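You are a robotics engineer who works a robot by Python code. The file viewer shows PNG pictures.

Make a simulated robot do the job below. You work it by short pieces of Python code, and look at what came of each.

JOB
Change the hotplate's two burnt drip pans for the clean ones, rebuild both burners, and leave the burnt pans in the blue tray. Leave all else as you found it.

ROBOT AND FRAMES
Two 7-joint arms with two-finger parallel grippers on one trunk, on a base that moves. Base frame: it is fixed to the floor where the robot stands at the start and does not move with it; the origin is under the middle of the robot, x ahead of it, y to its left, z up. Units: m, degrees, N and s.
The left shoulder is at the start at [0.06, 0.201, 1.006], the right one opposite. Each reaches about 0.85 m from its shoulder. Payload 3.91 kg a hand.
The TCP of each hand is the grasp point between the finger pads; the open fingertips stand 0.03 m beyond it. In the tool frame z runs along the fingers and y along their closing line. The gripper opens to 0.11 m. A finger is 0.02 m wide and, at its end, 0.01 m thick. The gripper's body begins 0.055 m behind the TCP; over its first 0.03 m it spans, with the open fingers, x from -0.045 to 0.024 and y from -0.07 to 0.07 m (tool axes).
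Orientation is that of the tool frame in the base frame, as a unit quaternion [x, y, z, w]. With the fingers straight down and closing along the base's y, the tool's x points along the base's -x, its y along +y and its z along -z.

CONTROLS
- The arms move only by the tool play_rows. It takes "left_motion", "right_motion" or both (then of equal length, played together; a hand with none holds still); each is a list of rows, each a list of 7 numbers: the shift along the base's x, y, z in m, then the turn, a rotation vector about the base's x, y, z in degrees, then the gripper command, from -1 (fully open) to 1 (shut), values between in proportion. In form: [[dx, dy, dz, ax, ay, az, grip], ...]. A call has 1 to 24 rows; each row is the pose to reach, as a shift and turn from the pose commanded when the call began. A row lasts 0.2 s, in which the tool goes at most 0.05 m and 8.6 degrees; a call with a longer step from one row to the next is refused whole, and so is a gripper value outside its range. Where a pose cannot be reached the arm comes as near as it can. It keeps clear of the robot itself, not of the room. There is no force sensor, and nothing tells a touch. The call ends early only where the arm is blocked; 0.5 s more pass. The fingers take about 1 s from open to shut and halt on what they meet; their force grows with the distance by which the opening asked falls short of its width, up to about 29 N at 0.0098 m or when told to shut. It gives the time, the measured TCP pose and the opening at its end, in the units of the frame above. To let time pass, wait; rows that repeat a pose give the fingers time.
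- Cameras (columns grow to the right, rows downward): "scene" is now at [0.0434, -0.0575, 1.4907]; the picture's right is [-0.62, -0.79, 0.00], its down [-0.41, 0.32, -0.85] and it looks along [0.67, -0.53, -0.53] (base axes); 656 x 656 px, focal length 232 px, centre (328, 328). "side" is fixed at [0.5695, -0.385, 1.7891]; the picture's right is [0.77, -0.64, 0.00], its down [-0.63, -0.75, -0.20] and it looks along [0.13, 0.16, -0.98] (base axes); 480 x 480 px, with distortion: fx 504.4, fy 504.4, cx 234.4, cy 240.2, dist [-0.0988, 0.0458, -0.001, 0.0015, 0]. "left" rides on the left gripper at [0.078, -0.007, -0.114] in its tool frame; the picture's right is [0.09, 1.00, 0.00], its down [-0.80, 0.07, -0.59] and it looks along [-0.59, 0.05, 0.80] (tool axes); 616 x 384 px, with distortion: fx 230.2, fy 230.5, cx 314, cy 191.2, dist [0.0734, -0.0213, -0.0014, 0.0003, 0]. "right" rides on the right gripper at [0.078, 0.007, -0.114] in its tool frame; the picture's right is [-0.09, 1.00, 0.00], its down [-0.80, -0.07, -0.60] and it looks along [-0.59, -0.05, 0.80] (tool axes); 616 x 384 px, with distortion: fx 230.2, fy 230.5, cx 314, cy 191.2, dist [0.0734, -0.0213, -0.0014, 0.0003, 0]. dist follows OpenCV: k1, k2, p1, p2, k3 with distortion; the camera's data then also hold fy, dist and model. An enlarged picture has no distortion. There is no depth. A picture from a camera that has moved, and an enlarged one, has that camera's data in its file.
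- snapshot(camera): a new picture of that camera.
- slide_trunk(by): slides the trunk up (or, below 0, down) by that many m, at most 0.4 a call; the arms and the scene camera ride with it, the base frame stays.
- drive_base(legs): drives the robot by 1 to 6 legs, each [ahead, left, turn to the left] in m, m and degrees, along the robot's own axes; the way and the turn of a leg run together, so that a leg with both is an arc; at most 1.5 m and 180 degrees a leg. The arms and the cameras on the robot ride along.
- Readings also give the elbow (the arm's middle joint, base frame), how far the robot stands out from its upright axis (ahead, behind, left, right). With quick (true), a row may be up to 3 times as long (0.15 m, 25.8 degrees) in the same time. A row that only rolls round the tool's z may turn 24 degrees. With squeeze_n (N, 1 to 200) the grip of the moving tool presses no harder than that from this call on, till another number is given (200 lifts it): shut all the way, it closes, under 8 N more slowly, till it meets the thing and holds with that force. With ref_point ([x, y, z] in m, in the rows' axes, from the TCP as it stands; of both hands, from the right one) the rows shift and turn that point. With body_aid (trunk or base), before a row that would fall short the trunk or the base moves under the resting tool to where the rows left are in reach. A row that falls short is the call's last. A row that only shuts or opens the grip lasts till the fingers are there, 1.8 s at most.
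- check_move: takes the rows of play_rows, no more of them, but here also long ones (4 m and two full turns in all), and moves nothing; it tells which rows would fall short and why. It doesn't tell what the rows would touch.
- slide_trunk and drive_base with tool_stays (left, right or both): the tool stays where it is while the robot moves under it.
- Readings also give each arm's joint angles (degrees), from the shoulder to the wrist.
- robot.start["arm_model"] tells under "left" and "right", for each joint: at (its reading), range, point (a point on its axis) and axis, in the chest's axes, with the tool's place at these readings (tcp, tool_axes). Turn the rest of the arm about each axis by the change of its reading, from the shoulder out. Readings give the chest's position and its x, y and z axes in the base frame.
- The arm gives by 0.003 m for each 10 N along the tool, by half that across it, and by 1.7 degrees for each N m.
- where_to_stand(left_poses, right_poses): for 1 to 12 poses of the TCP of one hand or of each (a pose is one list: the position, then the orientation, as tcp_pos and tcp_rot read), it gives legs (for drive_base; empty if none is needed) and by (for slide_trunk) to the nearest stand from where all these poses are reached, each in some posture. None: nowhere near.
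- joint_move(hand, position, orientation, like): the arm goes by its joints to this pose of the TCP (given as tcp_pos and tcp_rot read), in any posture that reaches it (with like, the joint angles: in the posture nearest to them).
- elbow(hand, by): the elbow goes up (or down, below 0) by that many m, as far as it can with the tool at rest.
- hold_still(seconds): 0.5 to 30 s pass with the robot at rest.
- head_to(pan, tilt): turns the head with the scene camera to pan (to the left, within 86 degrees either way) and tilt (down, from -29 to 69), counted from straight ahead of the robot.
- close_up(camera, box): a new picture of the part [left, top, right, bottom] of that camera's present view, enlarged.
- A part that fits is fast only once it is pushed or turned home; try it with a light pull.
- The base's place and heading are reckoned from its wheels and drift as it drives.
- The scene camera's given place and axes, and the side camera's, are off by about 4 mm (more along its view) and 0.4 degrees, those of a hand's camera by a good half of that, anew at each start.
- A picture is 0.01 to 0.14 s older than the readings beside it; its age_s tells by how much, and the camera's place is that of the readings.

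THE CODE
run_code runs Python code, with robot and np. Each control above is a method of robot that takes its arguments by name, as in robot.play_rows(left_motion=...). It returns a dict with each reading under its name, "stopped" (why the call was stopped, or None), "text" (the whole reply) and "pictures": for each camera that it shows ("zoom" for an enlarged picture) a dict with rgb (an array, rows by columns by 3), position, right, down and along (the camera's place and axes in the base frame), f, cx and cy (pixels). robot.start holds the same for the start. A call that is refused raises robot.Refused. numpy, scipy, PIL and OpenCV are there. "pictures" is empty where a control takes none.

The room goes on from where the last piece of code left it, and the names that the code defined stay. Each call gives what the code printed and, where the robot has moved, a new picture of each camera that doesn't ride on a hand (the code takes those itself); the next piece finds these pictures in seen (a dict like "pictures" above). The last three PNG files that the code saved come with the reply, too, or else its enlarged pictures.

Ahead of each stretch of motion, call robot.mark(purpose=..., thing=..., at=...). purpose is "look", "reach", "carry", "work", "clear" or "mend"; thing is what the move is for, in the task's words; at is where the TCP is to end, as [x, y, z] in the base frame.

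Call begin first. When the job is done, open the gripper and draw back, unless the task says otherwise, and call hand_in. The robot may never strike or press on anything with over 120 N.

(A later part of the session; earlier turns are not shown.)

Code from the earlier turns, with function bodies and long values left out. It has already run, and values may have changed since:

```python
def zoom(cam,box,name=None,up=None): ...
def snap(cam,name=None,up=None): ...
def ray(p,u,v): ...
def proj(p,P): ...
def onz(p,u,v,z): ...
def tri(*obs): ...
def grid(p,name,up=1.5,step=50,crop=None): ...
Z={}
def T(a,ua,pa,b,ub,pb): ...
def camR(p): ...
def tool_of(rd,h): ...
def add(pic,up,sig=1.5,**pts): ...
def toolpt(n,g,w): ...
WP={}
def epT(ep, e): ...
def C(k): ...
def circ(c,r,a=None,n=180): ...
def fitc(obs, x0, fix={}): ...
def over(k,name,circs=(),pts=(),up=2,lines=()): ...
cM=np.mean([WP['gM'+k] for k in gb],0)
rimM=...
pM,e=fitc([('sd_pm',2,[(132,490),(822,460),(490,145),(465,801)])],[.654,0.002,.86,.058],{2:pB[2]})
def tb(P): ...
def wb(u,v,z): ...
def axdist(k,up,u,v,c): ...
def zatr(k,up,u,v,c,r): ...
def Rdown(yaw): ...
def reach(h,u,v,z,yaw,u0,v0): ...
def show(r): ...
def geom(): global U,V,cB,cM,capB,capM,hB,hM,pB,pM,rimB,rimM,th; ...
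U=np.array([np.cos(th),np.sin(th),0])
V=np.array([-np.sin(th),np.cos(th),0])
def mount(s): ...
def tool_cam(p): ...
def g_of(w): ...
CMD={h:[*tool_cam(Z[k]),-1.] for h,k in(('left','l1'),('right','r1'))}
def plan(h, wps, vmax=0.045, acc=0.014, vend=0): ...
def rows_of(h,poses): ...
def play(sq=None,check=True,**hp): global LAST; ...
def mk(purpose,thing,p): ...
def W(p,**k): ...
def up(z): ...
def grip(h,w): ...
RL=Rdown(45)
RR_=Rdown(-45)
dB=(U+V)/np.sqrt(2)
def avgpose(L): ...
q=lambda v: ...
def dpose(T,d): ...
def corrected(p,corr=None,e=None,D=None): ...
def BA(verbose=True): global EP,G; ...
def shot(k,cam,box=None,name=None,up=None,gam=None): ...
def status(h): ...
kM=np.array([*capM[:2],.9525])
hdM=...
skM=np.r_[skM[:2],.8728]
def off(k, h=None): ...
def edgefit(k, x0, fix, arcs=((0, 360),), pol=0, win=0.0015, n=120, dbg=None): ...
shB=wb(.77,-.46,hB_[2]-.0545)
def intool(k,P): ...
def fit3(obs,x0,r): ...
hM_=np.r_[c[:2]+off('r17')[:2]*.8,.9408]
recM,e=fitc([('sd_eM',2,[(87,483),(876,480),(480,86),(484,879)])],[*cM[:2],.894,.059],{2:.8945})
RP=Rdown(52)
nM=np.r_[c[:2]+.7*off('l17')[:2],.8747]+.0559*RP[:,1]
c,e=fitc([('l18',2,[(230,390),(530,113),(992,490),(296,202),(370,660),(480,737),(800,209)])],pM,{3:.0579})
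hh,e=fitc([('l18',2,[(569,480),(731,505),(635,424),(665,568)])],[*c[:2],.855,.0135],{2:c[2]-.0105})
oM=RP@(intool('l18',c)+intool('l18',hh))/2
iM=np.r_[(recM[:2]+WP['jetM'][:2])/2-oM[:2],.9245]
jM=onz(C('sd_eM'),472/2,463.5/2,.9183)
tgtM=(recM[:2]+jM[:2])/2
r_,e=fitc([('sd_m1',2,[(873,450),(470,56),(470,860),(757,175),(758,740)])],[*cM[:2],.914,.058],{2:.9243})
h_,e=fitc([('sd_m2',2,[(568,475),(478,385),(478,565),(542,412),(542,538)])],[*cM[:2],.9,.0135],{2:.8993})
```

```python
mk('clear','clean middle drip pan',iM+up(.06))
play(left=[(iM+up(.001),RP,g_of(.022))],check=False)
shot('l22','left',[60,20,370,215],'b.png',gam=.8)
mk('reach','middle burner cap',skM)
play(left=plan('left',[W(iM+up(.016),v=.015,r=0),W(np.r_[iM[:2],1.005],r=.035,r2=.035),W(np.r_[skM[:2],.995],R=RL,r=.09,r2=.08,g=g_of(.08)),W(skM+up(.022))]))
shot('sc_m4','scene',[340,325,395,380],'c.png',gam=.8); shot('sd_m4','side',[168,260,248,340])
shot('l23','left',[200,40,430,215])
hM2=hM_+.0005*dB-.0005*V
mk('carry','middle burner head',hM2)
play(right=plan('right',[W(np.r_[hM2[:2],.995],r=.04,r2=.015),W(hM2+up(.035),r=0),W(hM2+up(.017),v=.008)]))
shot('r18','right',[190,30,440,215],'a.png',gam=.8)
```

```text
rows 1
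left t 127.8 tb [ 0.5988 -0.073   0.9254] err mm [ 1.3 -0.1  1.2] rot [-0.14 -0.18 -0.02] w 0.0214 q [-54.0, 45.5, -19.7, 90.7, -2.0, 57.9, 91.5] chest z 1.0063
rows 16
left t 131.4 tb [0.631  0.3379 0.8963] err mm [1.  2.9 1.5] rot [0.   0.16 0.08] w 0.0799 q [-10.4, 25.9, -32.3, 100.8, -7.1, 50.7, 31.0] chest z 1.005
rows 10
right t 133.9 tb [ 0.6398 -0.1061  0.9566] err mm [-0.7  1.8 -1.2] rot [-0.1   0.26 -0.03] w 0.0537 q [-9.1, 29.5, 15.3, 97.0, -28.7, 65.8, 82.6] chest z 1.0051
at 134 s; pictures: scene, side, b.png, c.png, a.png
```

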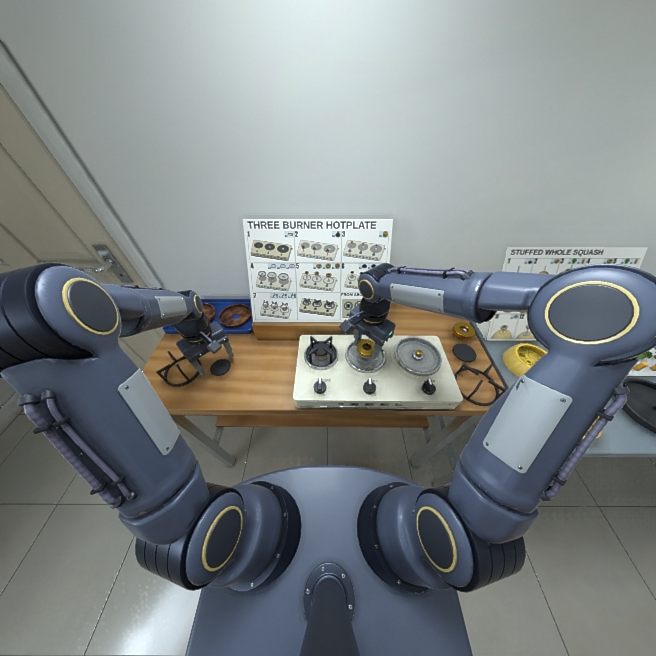

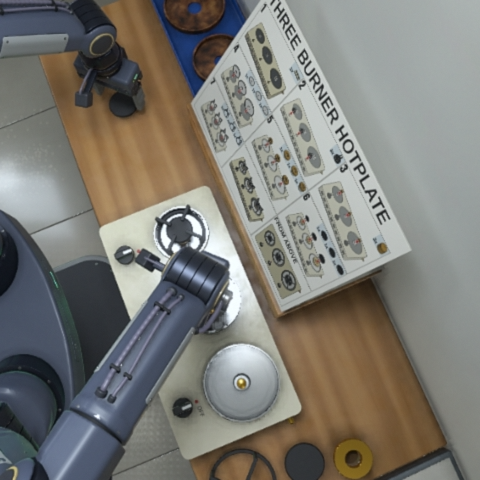

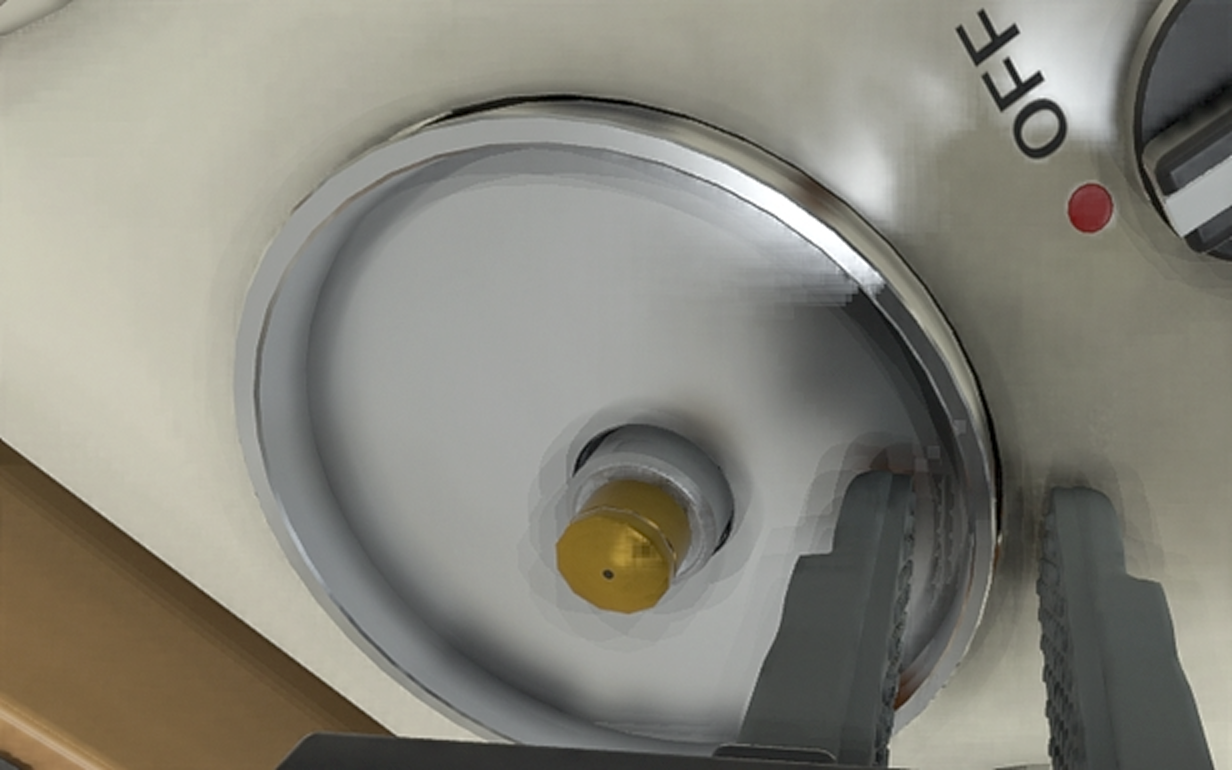

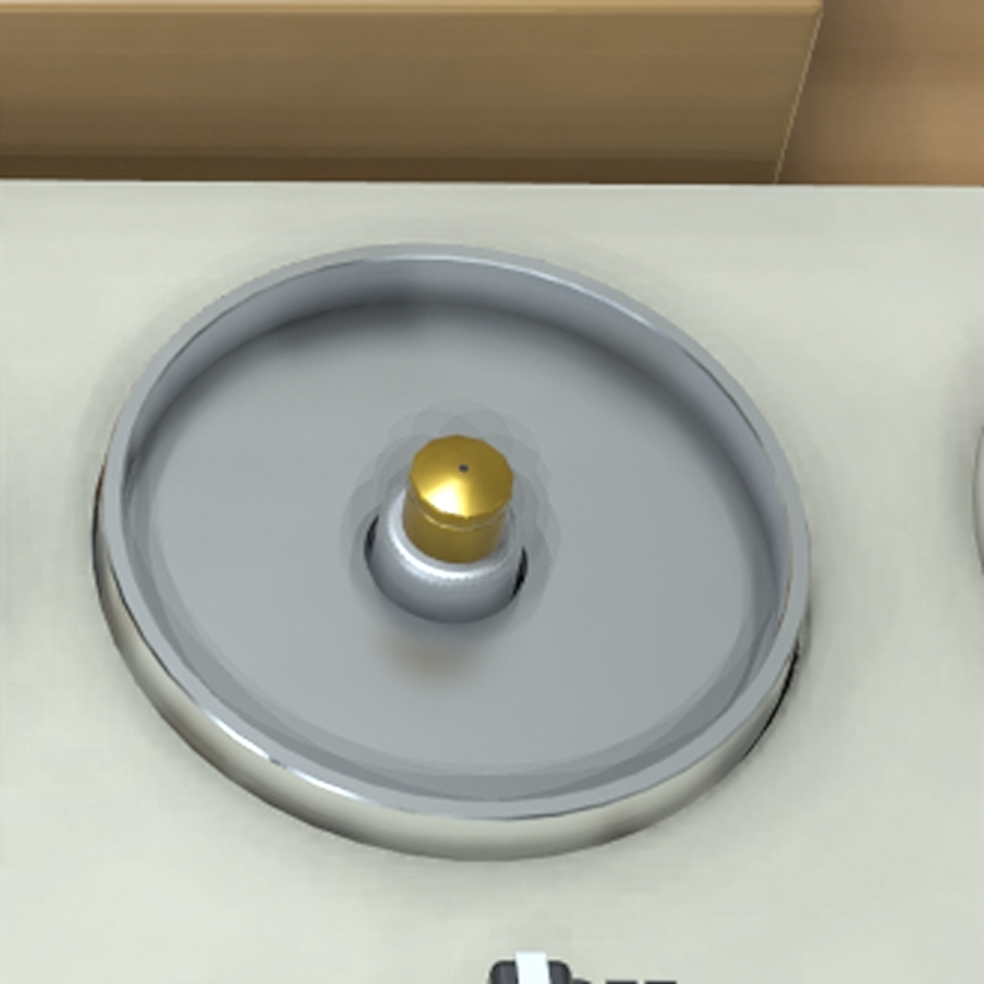

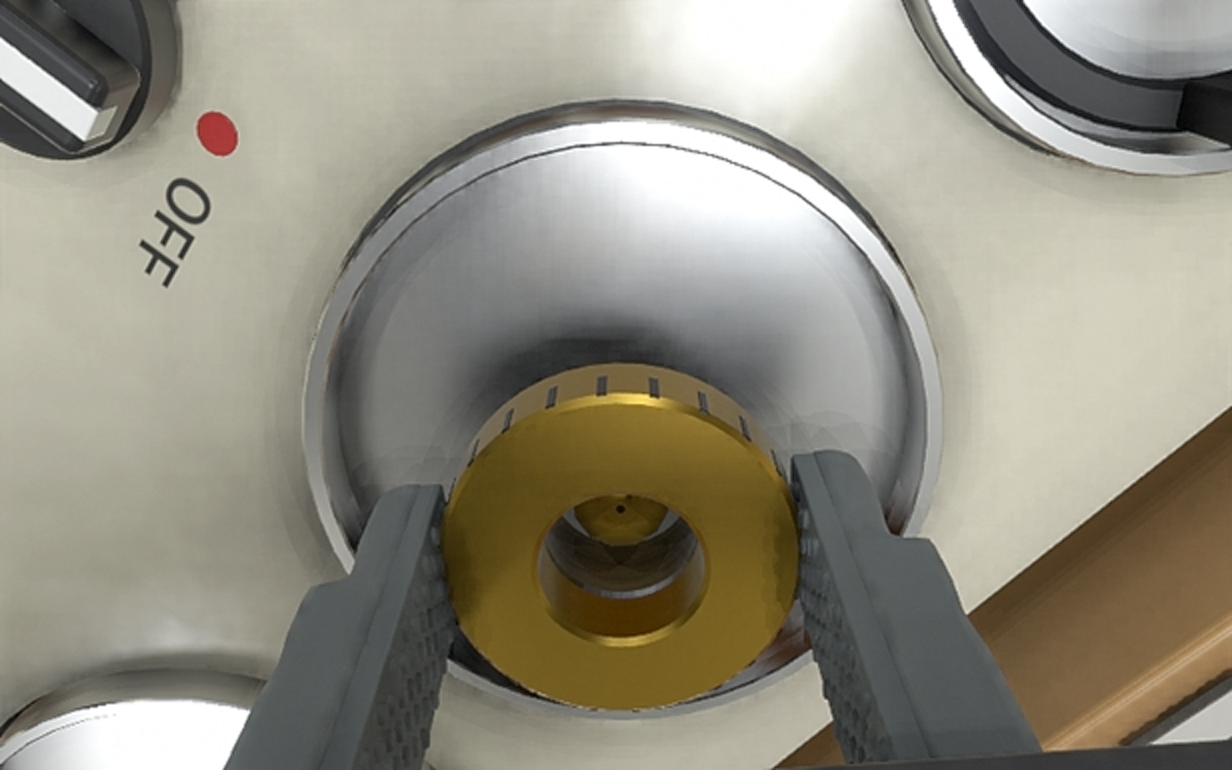

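```python
def head_off(k,pts,r,jet,zj=.9183):
    c,e=fitc([(k,2,pts)],[*CMD[Z[k]['cam']][0][:2],CMD[Z[k]['cam']][0][2]-.017,r],{3:r}); j=onz(C(k),jet[0]/2,jet[1]/2,zj)
    print(k,'head',tb(c),e,'in tool',intool(k,c),'jet',tb(j),'jet-head mm',tb(np.r_[j[:2]-c[:2],0])*1000); return j[:2]-c[:2],c
d0,c0=head_off('hM_held0',[(445,548),(799,545),(622,712),(622,392)],.028,(627,546.5))
d1,c1=head_off('r18',[(445,548),(799,545),(622,712),(622,392)],.028,(620.5,509))
d2,_=head_off('hB_held0',[(400,535),(842,530),(622,741),(620,344)],.034,(620,548))
d3,_=head_off('r17',[(444,475),(765,470),(605,618),(605,323)],.028,(605,473))
d4,_=head_off('r8',[(421,475),(808,470),(615,654),(615,298)],.034,(614.5,480))
```

```text
hM_held0 head [ 0.6417 -0.109   0.9226] [-0.46 -0.46  0.27  0.83] in tool [-0.0023  0.0001  0.0192] jet [ 0.6411 -0.107   0.9183] jet-head mm [-0.6445  2.0545  0.    ]
r18 head [ 0.6417 -0.1083  0.9378] [-0.46 -0.46  0.27  0.82] in tool [-0.0023  0.0001  0.0192] jet [ 0.6411 -0.1079  0.9183] jet-head mm [-0.6014  0.4516  0.    ]
hB_held0 head [ 0.625  -0.2091  1.0548] [0. 0. 0. 0.] in tool [ 0.0492  0.0257 -0.1139] jet [ 0.6413 -0.2621  0.9183] jet-head mm [ 16.3379 -53.0442   0.    ]
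r17 head [ 0.6403 -0.1061  0.9249] [ 0.01  0.01 -0.01 -0.01] in tool [ 0.0005 -0.0026  0.0443] jet [ 0.6409 -0.1068  0.9183] jet-head mm [ 0.6022 -0.6676  0.    ]
r8 head [ 0.6245 -0.2031  1.0828] [-0. -0. -0. -0.] in tool [ 0.0515  0.0286 -0.1139] jet [ 0.641  -0.2619  0.9183] jet-head mm [ 16.5799 -58.7447   0.    ]
at 134 s; pictures: none, as the robot has not moved
```

```python
def head_off(k,pts,r,dz,jet,zj=.9183):
    t=Z[k]['cmd'][0]; c,e=fitc([(k,2,pts)],[*t[:2],t[2]-dz,r],{2:t[2]-dz}); j=onz(C(k),jet[0]/2,jet[1]/2,zj)
    print(k,'head',tb(c),c[3].round(4),e,'in tool',intool(k,c),'jet',tb(j),'jet-head mm',tb(np.r_[j[:2]-c[:2],0])*1000); return j[:2]-c[:2],c
boreM=[(537,566),(711,562),(622,491),(622,646)]
d0,c0=head_off('hM_held0',boreM,.0137,.0168,(627,546.5))
d1,c1=head_off('r18',boreM,.0137,.0168,(620.5,509))
over('r18','c.png',[c1,[*c1[:2],c1[2]-.001,.028],rimM])
```

```text
hM_held0 head [ 0.6413 -0.108   0.9249] 0.0136 [-0.2  -0.19  0.23  0.16] in tool [-0.0012  0.0005  0.0168] jet [ 0.6411 -0.107   0.9183] jet-head mm [-0.1791  1.0016  0.    ]
r18 head [ 0.6413 -0.1073  0.9402] 0.0136 [-0.2  -0.19  0.23  0.16] in tool [-0.0012  0.0005  0.0168] jet [ 0.6411 -0.1079  0.9183] jet-head mm [-0.1386 -0.6051  0.    ]
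at 134 s; pictures: c.png
```

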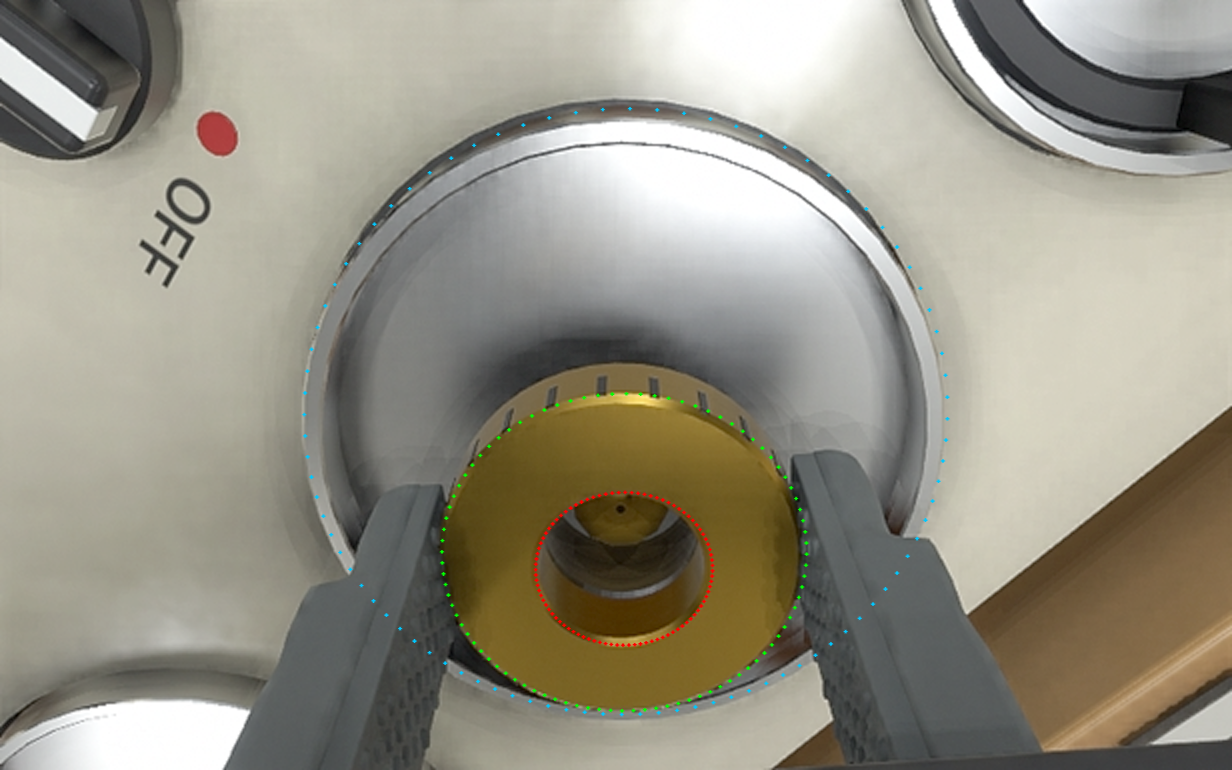

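```python
hM2=np.r_[hM2[:2]+.7*d1,.9400]
mk('carry','middle burner head',hM2)
play(right=plan('right',[W(hM2+up(.014),v=.004,r=.001),W(hM2,v=.004)]),check=False)
shot('r19','right',[190,30,440,215],'a.png',gam=.8)
shot('t','scene',[340,325,395,380],'b.png',gam=.8)
```

```text
rows 5
right t 135.1 tb [ 0.6391 -0.107   0.9424] err mm [-1.4  1.4  2.4] rot [0.04 0.05 0.02] w 0.0537 q [-8.7, 30.4, 14.7, 98.5, -29.4, 63.1, 83.0] chest z 1.0063
at 135 s; pictures: scene, side, a.png, b.png
```

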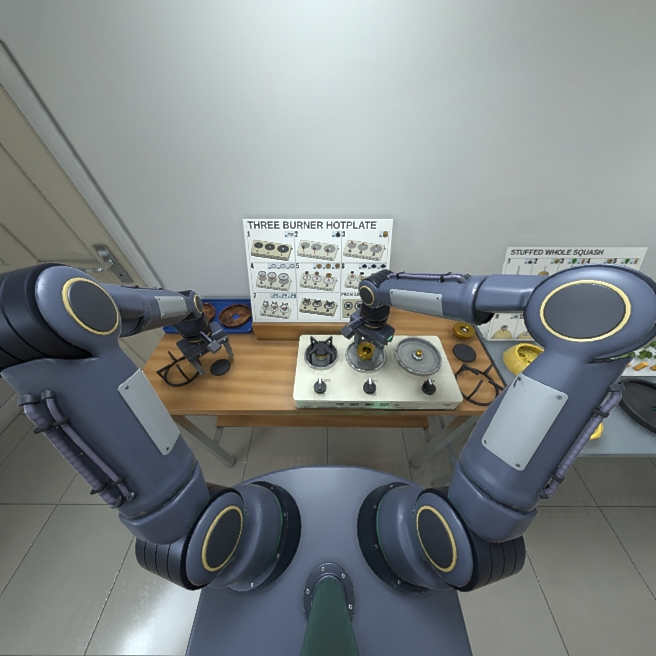

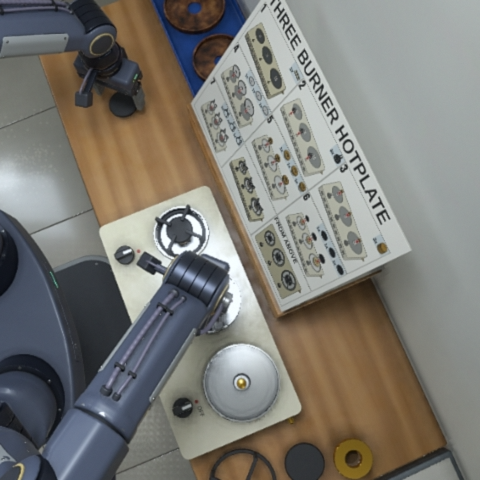

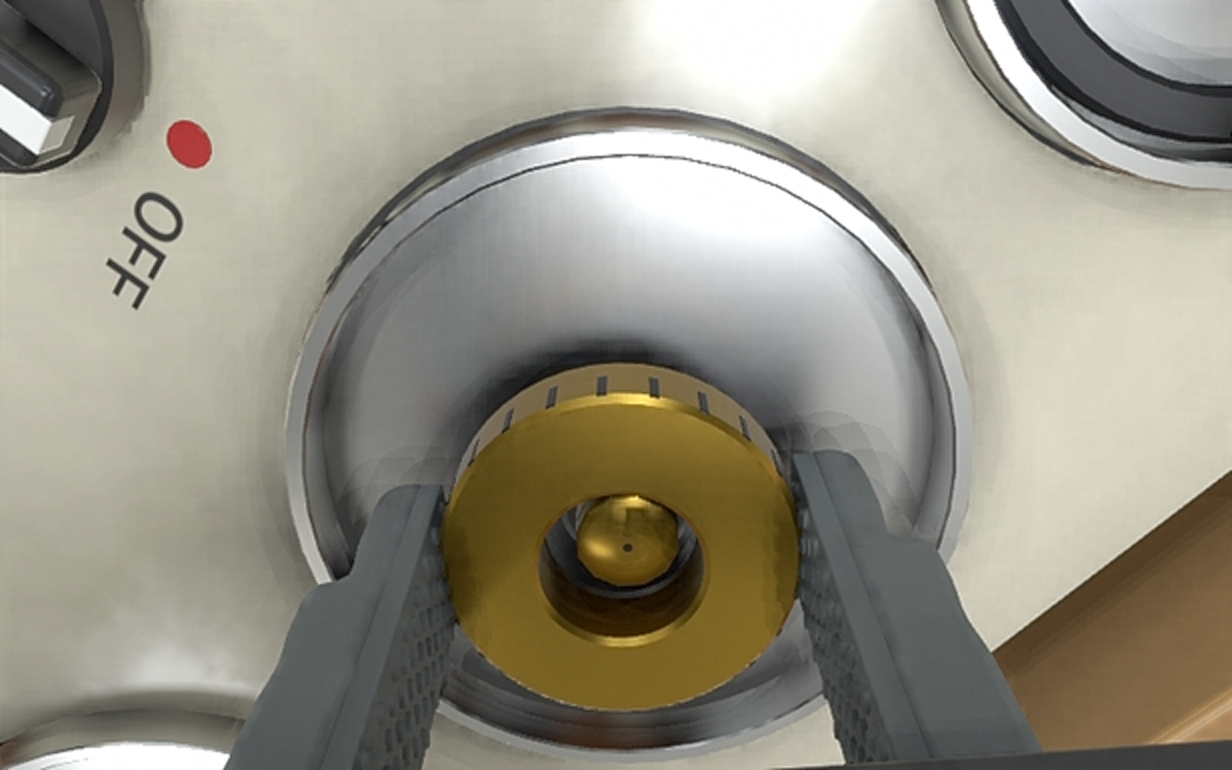

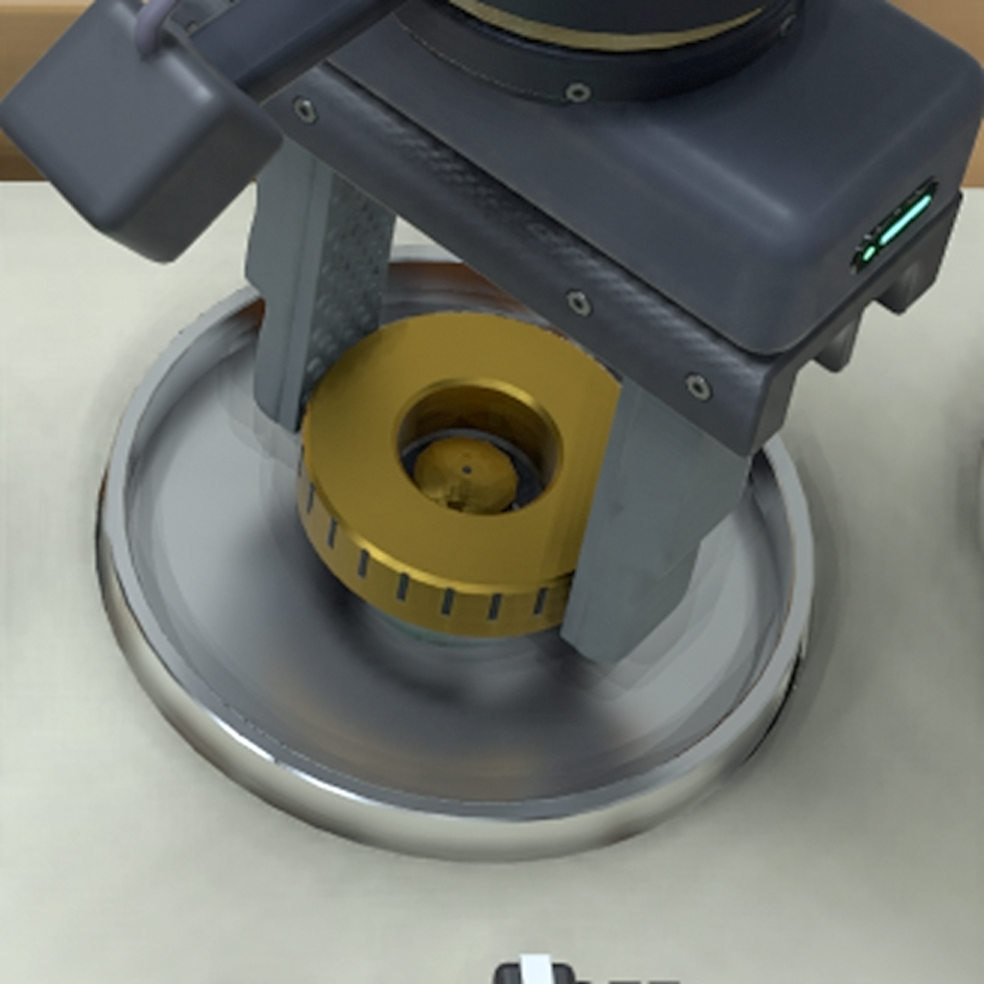

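```python
mk('clear','middle burner head',hM2+up(.04))
play(right=[(hM2+up(.0005),RR_,g_of(.078))],check=False)
mk('reach','large burner head',shB)
play(right=plan('right',[W(hM2+up(.018),v=.015,r=0),W(np.r_[hM2[:2],.988],r=.025,r2=.05),W(np.r_[shB[:2],.975],r=.07,r2=.05,g=g_of(.09)),W(shB+up(.03))]))
shot('r20','right',[190,30,440,215],'b.png',gam=.8)
shot('l24','left',[200,40,430,215],'a.png',gam=.65); status('left')
shot('sd_hM2','side',[168,260,248,340],'c.png',gam=.8); shot('sc_hM2','scene',[340,325,395,380])
```

```text
rows 1
right t 135.8 tb [ 0.639  -0.1069  0.9403] err mm [-1.5  1.5 -0.2] rot [-0.05  0.09 -0.02] w 0.0778 q [-8.7, 30.6, 14.6, 98.7, -29.4, 62.9, 83.1] chest z 1.0062
rows 14
right t 139.1 tb [ 0.768  -0.4601  0.9145] err mm [-2.  -0.1 -2. ] rot [0.04 0.05 0.21] w 0.0892 q [24.5, 46.6, 7.6, 50.2, -24.9, 77.4, 29.4] chest z 1.0051
left t 139.1 tb [0.6309 0.3374 0.8969] err mm [0.9 2.4 2.1] rot [0.01 0.15 0.08] w 0.0799 q [-10.5, 25.7, -32.3, 100.8, -7.2, 50.7, 31.0] chest z 1.0051
at 139 s; pictures: scene, side, b.png, a.png, c.png
```

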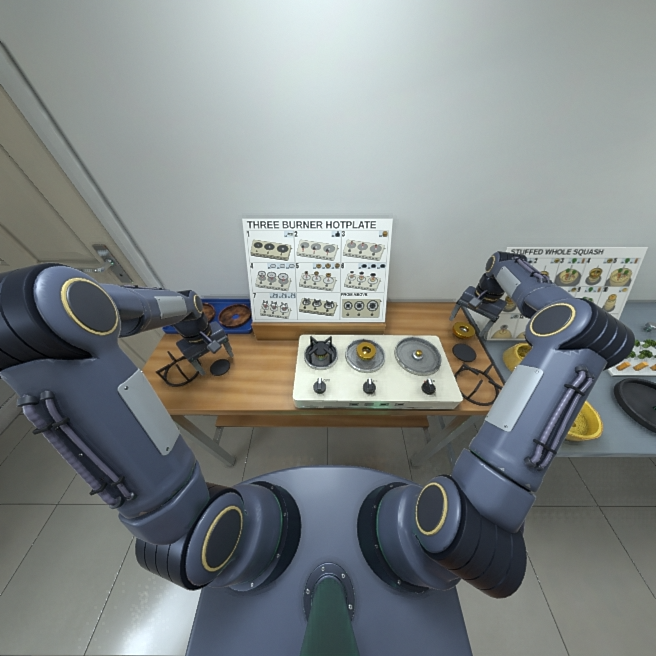

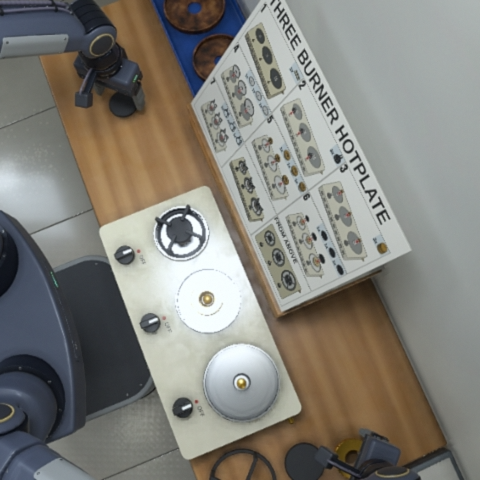

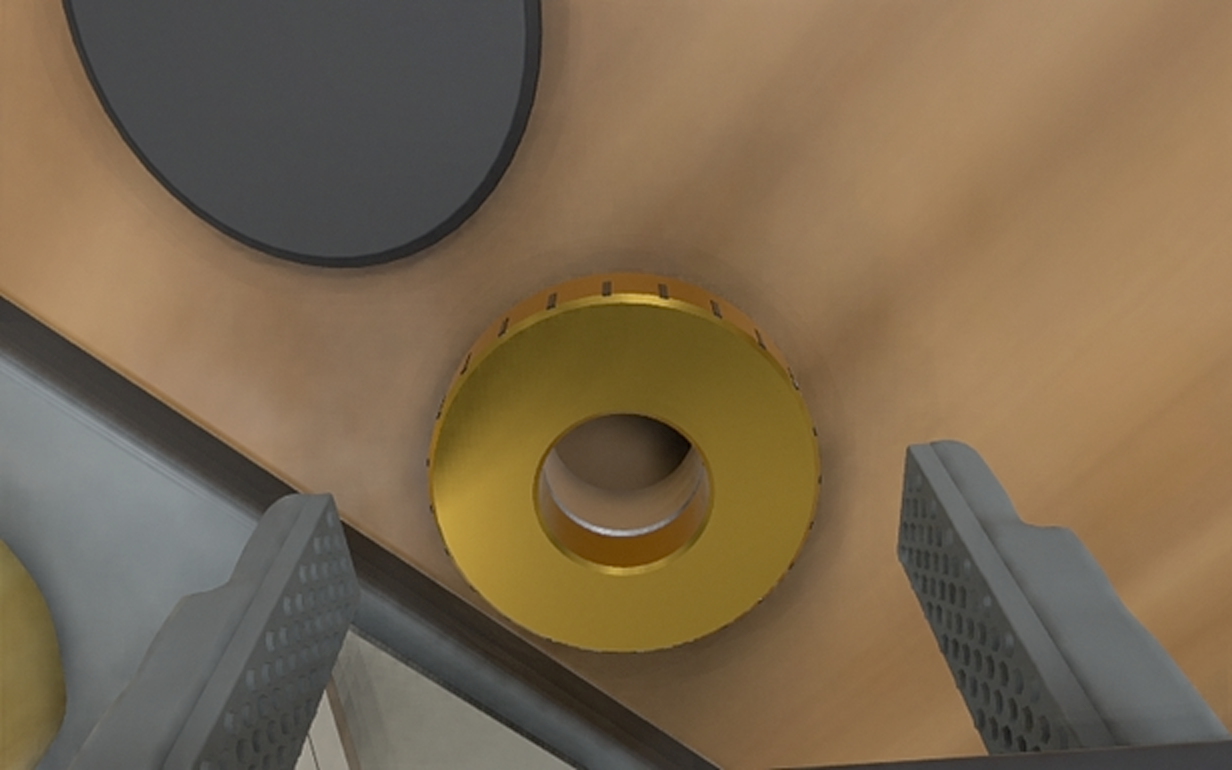

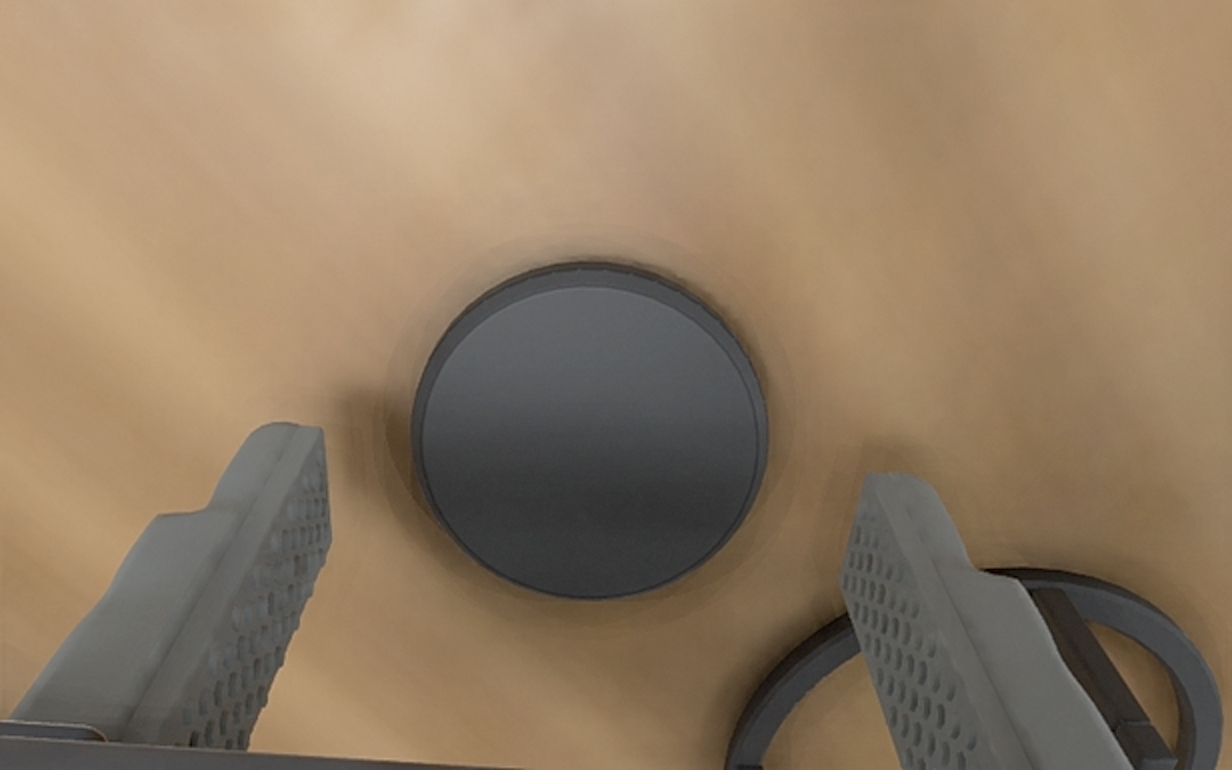

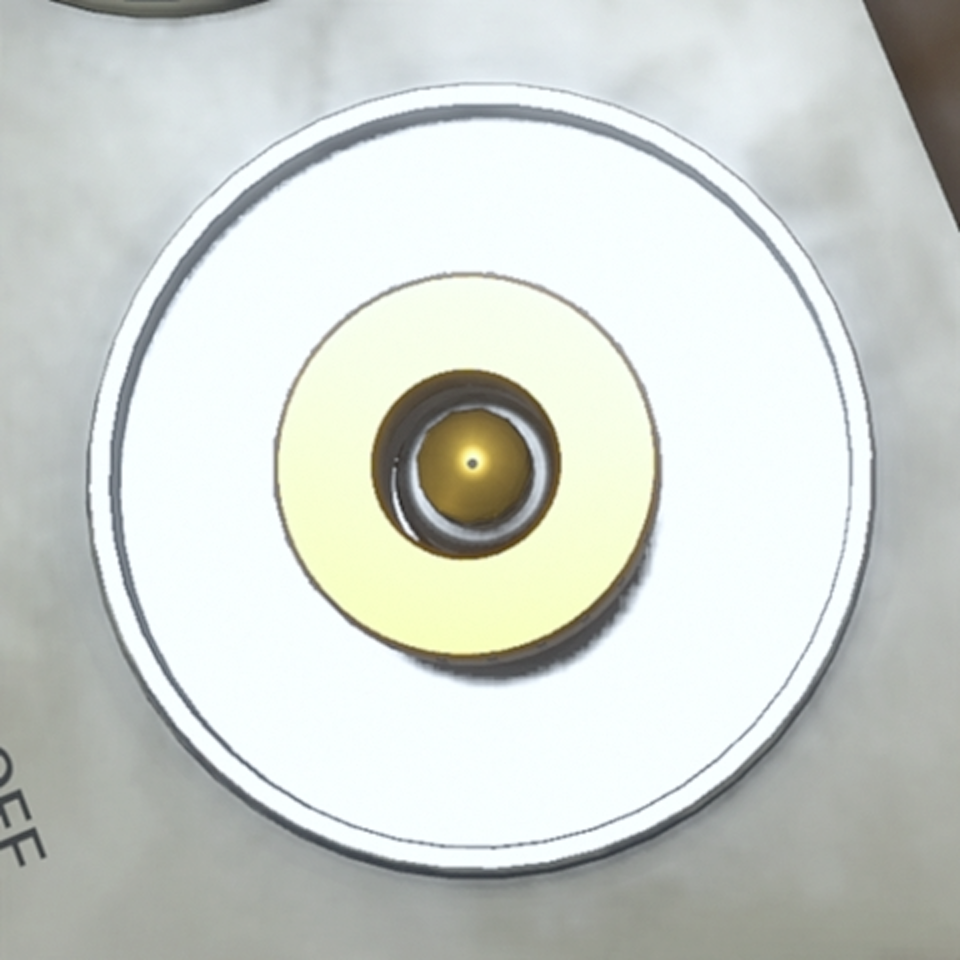

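```python
hdM2,e=fitc([('sd_hM2',2,[(273,464),(661,464),(467,271),(467,659)])],hdM,{2:.925}); print(tb(hdM2),tb(hdM))
c,e=fitc([('l24',2,[(411,432),(769,435),(590,269),(590,601)])],[*skM[:2],.8487,.03],{2:.8487}); print(c,e,tb(c),tb(off('l24')),intool('l24',c))
c6,e=fitc([('l6',2,[(415,445),(771,445),(592,281),(594,610)])],[*kM[:2],.929,.03],{2:.929}); print(c6,e,tb(c6),intool('l6',c6))
skM2=np.r_[c[:2]+.7*off('l24')[:2],.8722]
mk('reach','middle burner cap',skM2)
play(left=plan('left',[W(skM2,v=.012)])+[(skM2,RL,1.)],sq=15)
shot('kM_held1','left',[200,40,430,215],'a.png',gam=.65)
```

```text
[ 0.6409 -0.1072  0.925 ] [ 0.6412 -0.1061  0.925 ]
[0.7019 0.1298 0.8487 0.0299] [ 0.04  0.03 -0.04 -0.03] [0.6302 0.3352 0.8487] [-0.0006 -0.0016 -0.0014] [ 0.0012 -0.0008  0.0475]
[ 0.5797 -0.2943  0.929   0.0298] [-0.01 -0.01  0.01  0.01] [ 0.6414 -0.106   0.929 ] [-0.0003 -0.0002  0.0468]
rows 4
left t 141.6 tb [0.6295 0.335  0.8721] err mm [-0.3  1.  -0.1] rot [0.04 0.1  0.1 ] w 0.0591 q [-9.0, 28.4, -31.7, 102.2, -6.3, 46.5, 30.5] chest z 1.0051
at 142 s; pictures: scene, side, a.png
```

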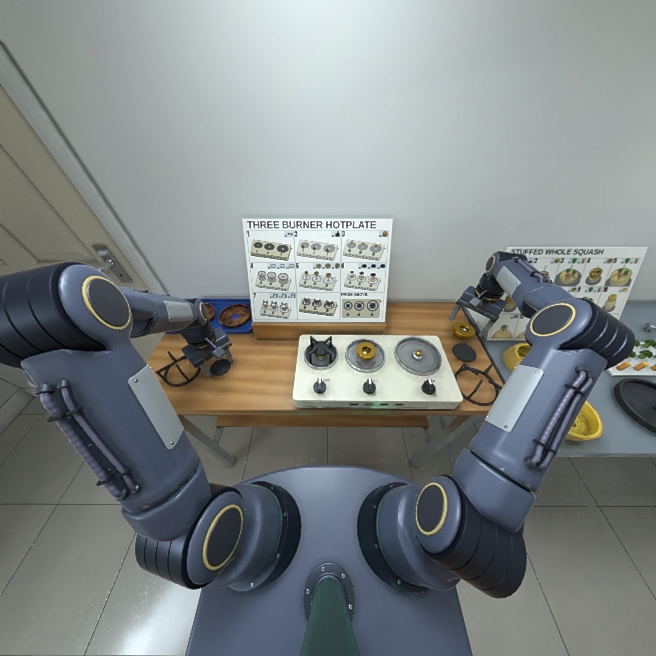

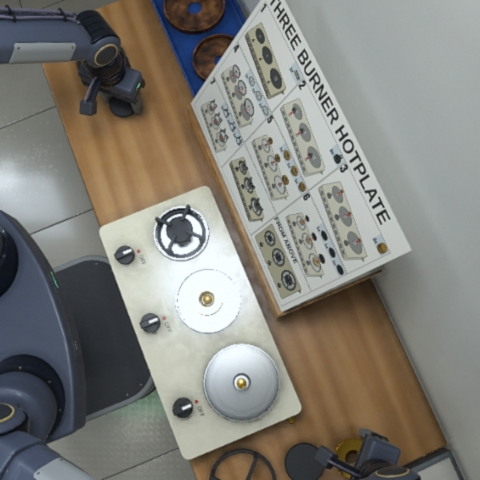

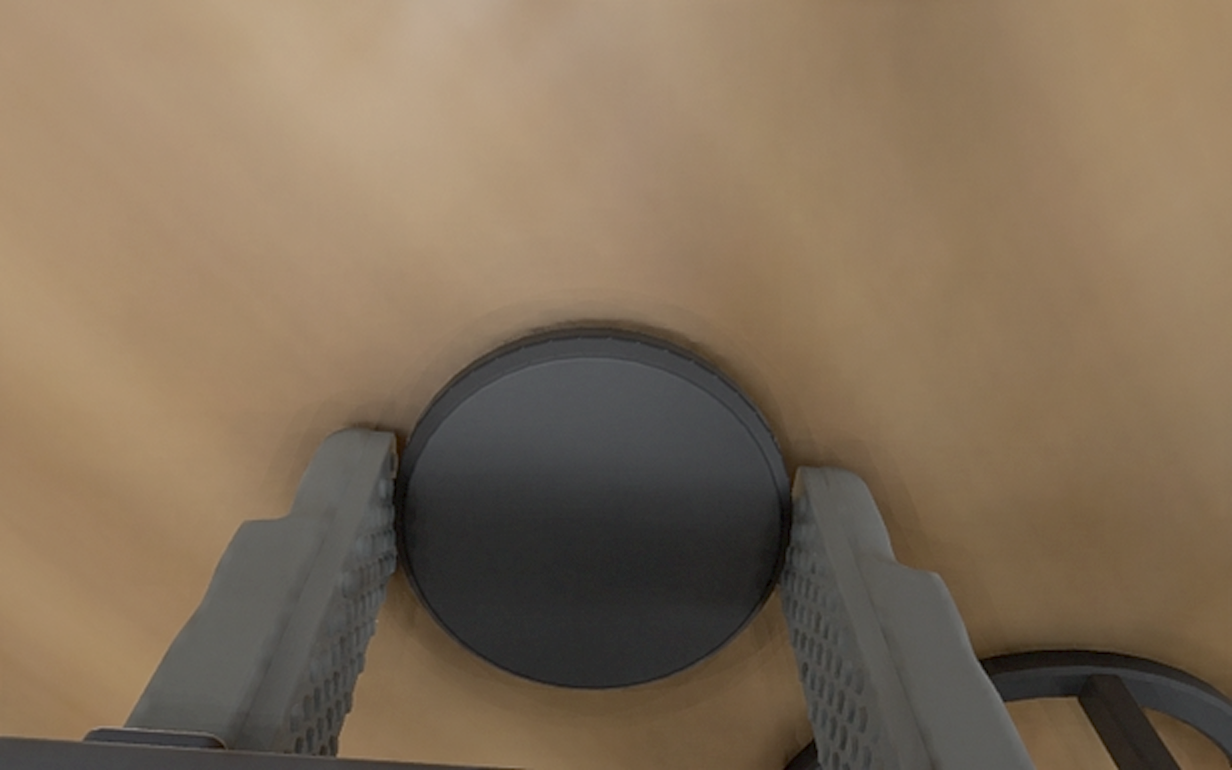

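```python
t=Z['kM_held1']['cmd'][0]
ck,e=fitc([('kM_held1',2,[(395,510),(792,510),(594,337),(595,689)])],[*t[:2],t[2]-.0234,.03],{2:t[2]-.0234}); okM=intool('kM_held1',ck); print(ck,e,okM)
t=Z['kM_held0']['cmd'][0]
c_,e=fitc([('kM_held0',2,[(395,505),(792,505),(594,329),(595,685)])],[*t[:2],t[2]-.0244,.03],{2:t[2]-.0244}); print(c_,e,intool('kM_held0',c_),tb(c_))
kM2=np.r_[hdM2[:2]-(RL@okM)[:2]+.0003*U[:2]-.0006*V[:2],.9513]
mk('carry','middle burner cap',kM2)
play(left=plan('left',[W(skM2+up(.012),v=.01,r=0),W(np.r_[skM2[:2],1.005],r=.08,r2=.09),W(np.r_[kM2[:2],1.012],r=.04,r2=.025),W(kM2+up(.028),r=0),W(kM2+up(.011),v=.008)]))
shot('l25','left',[200,40,430,215],'a.png',gam=.7)
shot('t','scene',[340,325,395,380],'b.png',gam=.7)
```

```text
[0.7017 0.13   0.8487 0.0297] [-0.04 -0.04  0.05  0.04] [-0.0007  0.0002  0.0234]
[ 0.5791 -0.2938  0.9288  0.03  ] [-0.15 -0.16  0.18  0.13] [-0.0003  0.0001  0.0244] [ 0.6407 -0.1057  0.9288]
rows 19
left t 146.5 tb [ 0.641  -0.1071  0.9625] err mm [0.2 1.4 0.2] rot [0.12 0.08 0.12] w 0.0591 q [-51.9, 50.8, -18.5, 73.7, -1.6, 69.7, 84.2] chest z 1.0049
at 147 s; pictures: scene, side, a.png, b.png
```

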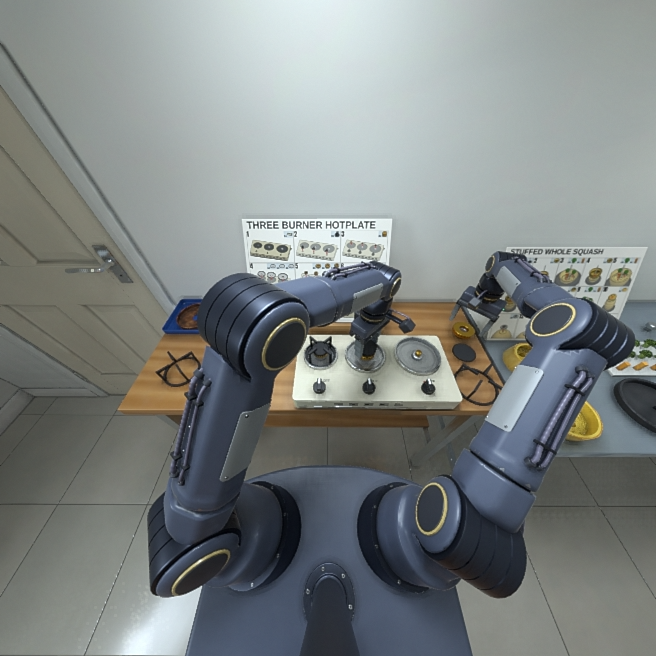

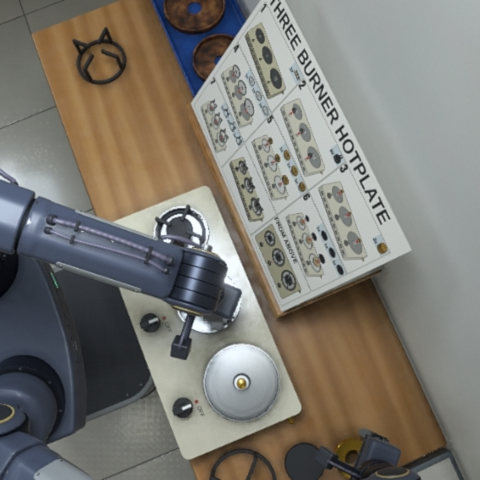

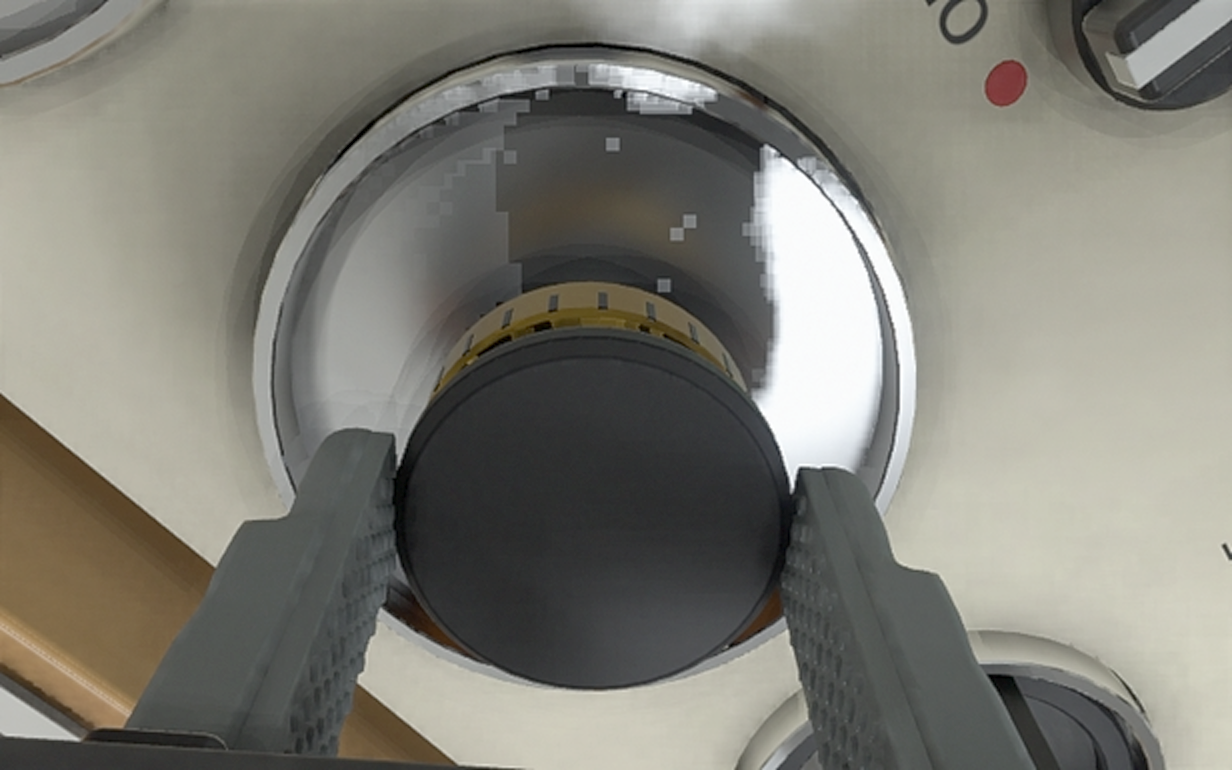

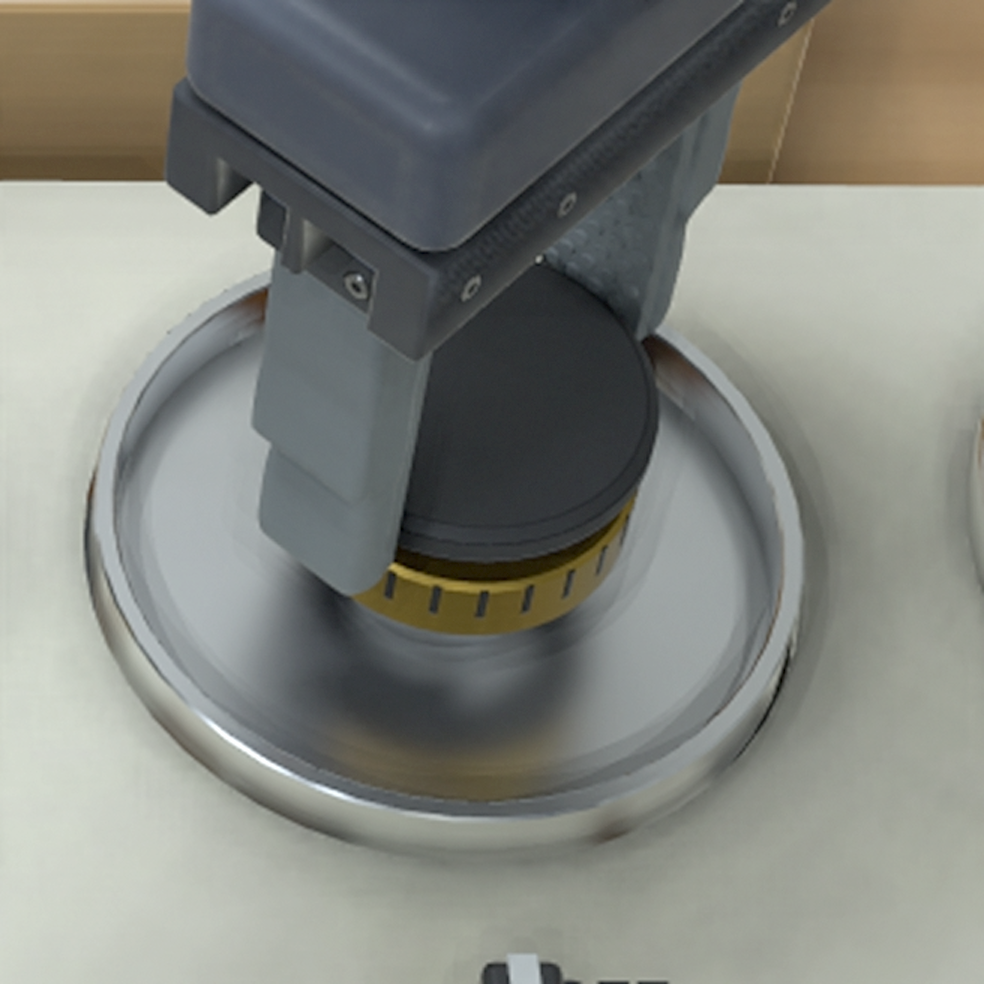

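```python
rimM2,e=fitc([('sd_hM2',2,[(87,476),(873,476),(480,81),(480,869)])],rimM,{2:.9035}); print('pan',tb(rimM2),rimM2[3])
pr_,e=fitc([('l25',2,[(252,370),(916,375),(590,59),(460,667),(740,650),(345,160),(830,170)])],rimM,{3:.0579}); print(tb(pr_),e)
t,R=Z['l25']['cmd']; capc=t+R@okM
hd=pr_[:2]+hdM2[:2]-rimM2[:2]; print('head-cap mm',tb(np.r_[hd-capc[:2],0])*1000,'gap',capc[2]-pr_[2])
h2,e=fitc([('l25',2,[(590,308),(520,322),(660,327),(470,354),(710,361)])],hdM2,{2:pr_[2]+.0205,3:.028}); print(tb(h2),e,tb(np.r_[h2[:2]-capc[:2],0])*1000)
over('l25','c.png',[pr_,[*hd,pr_[2]+.0205,.028],[*hd,pr_[2]+.0095,.028],[*capc,.0297]])
```

```text
pan [ 0.6419 -0.1065  0.9035] 0.05796838309014401
[ 0.6427 -0.1081  0.9034] [ 0.06  0.3   0.23  0.28 -1.01 -0.58 -0.12]
head-cap mm [ 0.4827 -1.9     0.    ] gap 0.035678936450363574
[ 0.642  -0.1079  0.9239] [ 0.47  0.08 -0.04 -0.35 -0.19] [ 0.7361 -1.0466  0.    ]
at 147 s; pictures: c.png
```

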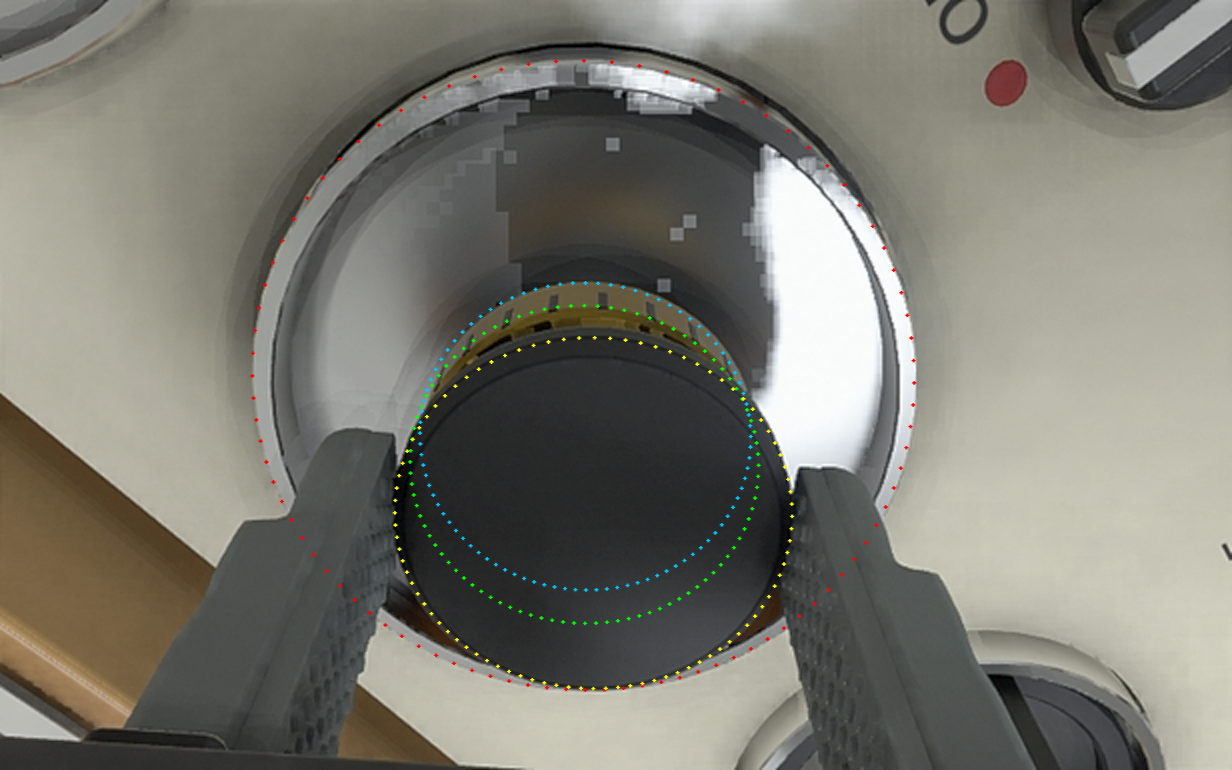

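```python
kM2=np.r_[kM2[:2]+.0005*U[:2]-.0013*V[:2],.9505]
mk('carry','middle burner cap',kM2)
play(left=plan('left',[W(kM2+up(.009),v=.002,r=.001),W(kM2,v=.003)]),check=False)
shot('l26','left',[200,40,430,215],'a.png',gam=.7)
shot('t','scene',[340,325,395,380],'b.png',gam=.7)
```

```text
rows 5
left t 147.7 tb [ 0.6412 -0.1094  0.9524] err mm [-0.1  0.3  1.9] rot [ 0.1  -0.01  0.13] w 0.0591 q [-51.8, 51.8, -18.4, 74.1, -1.4, 68.4, 84.4] chest z 1.005
at 148 s; pictures: scene, side, a.png, b.png
```

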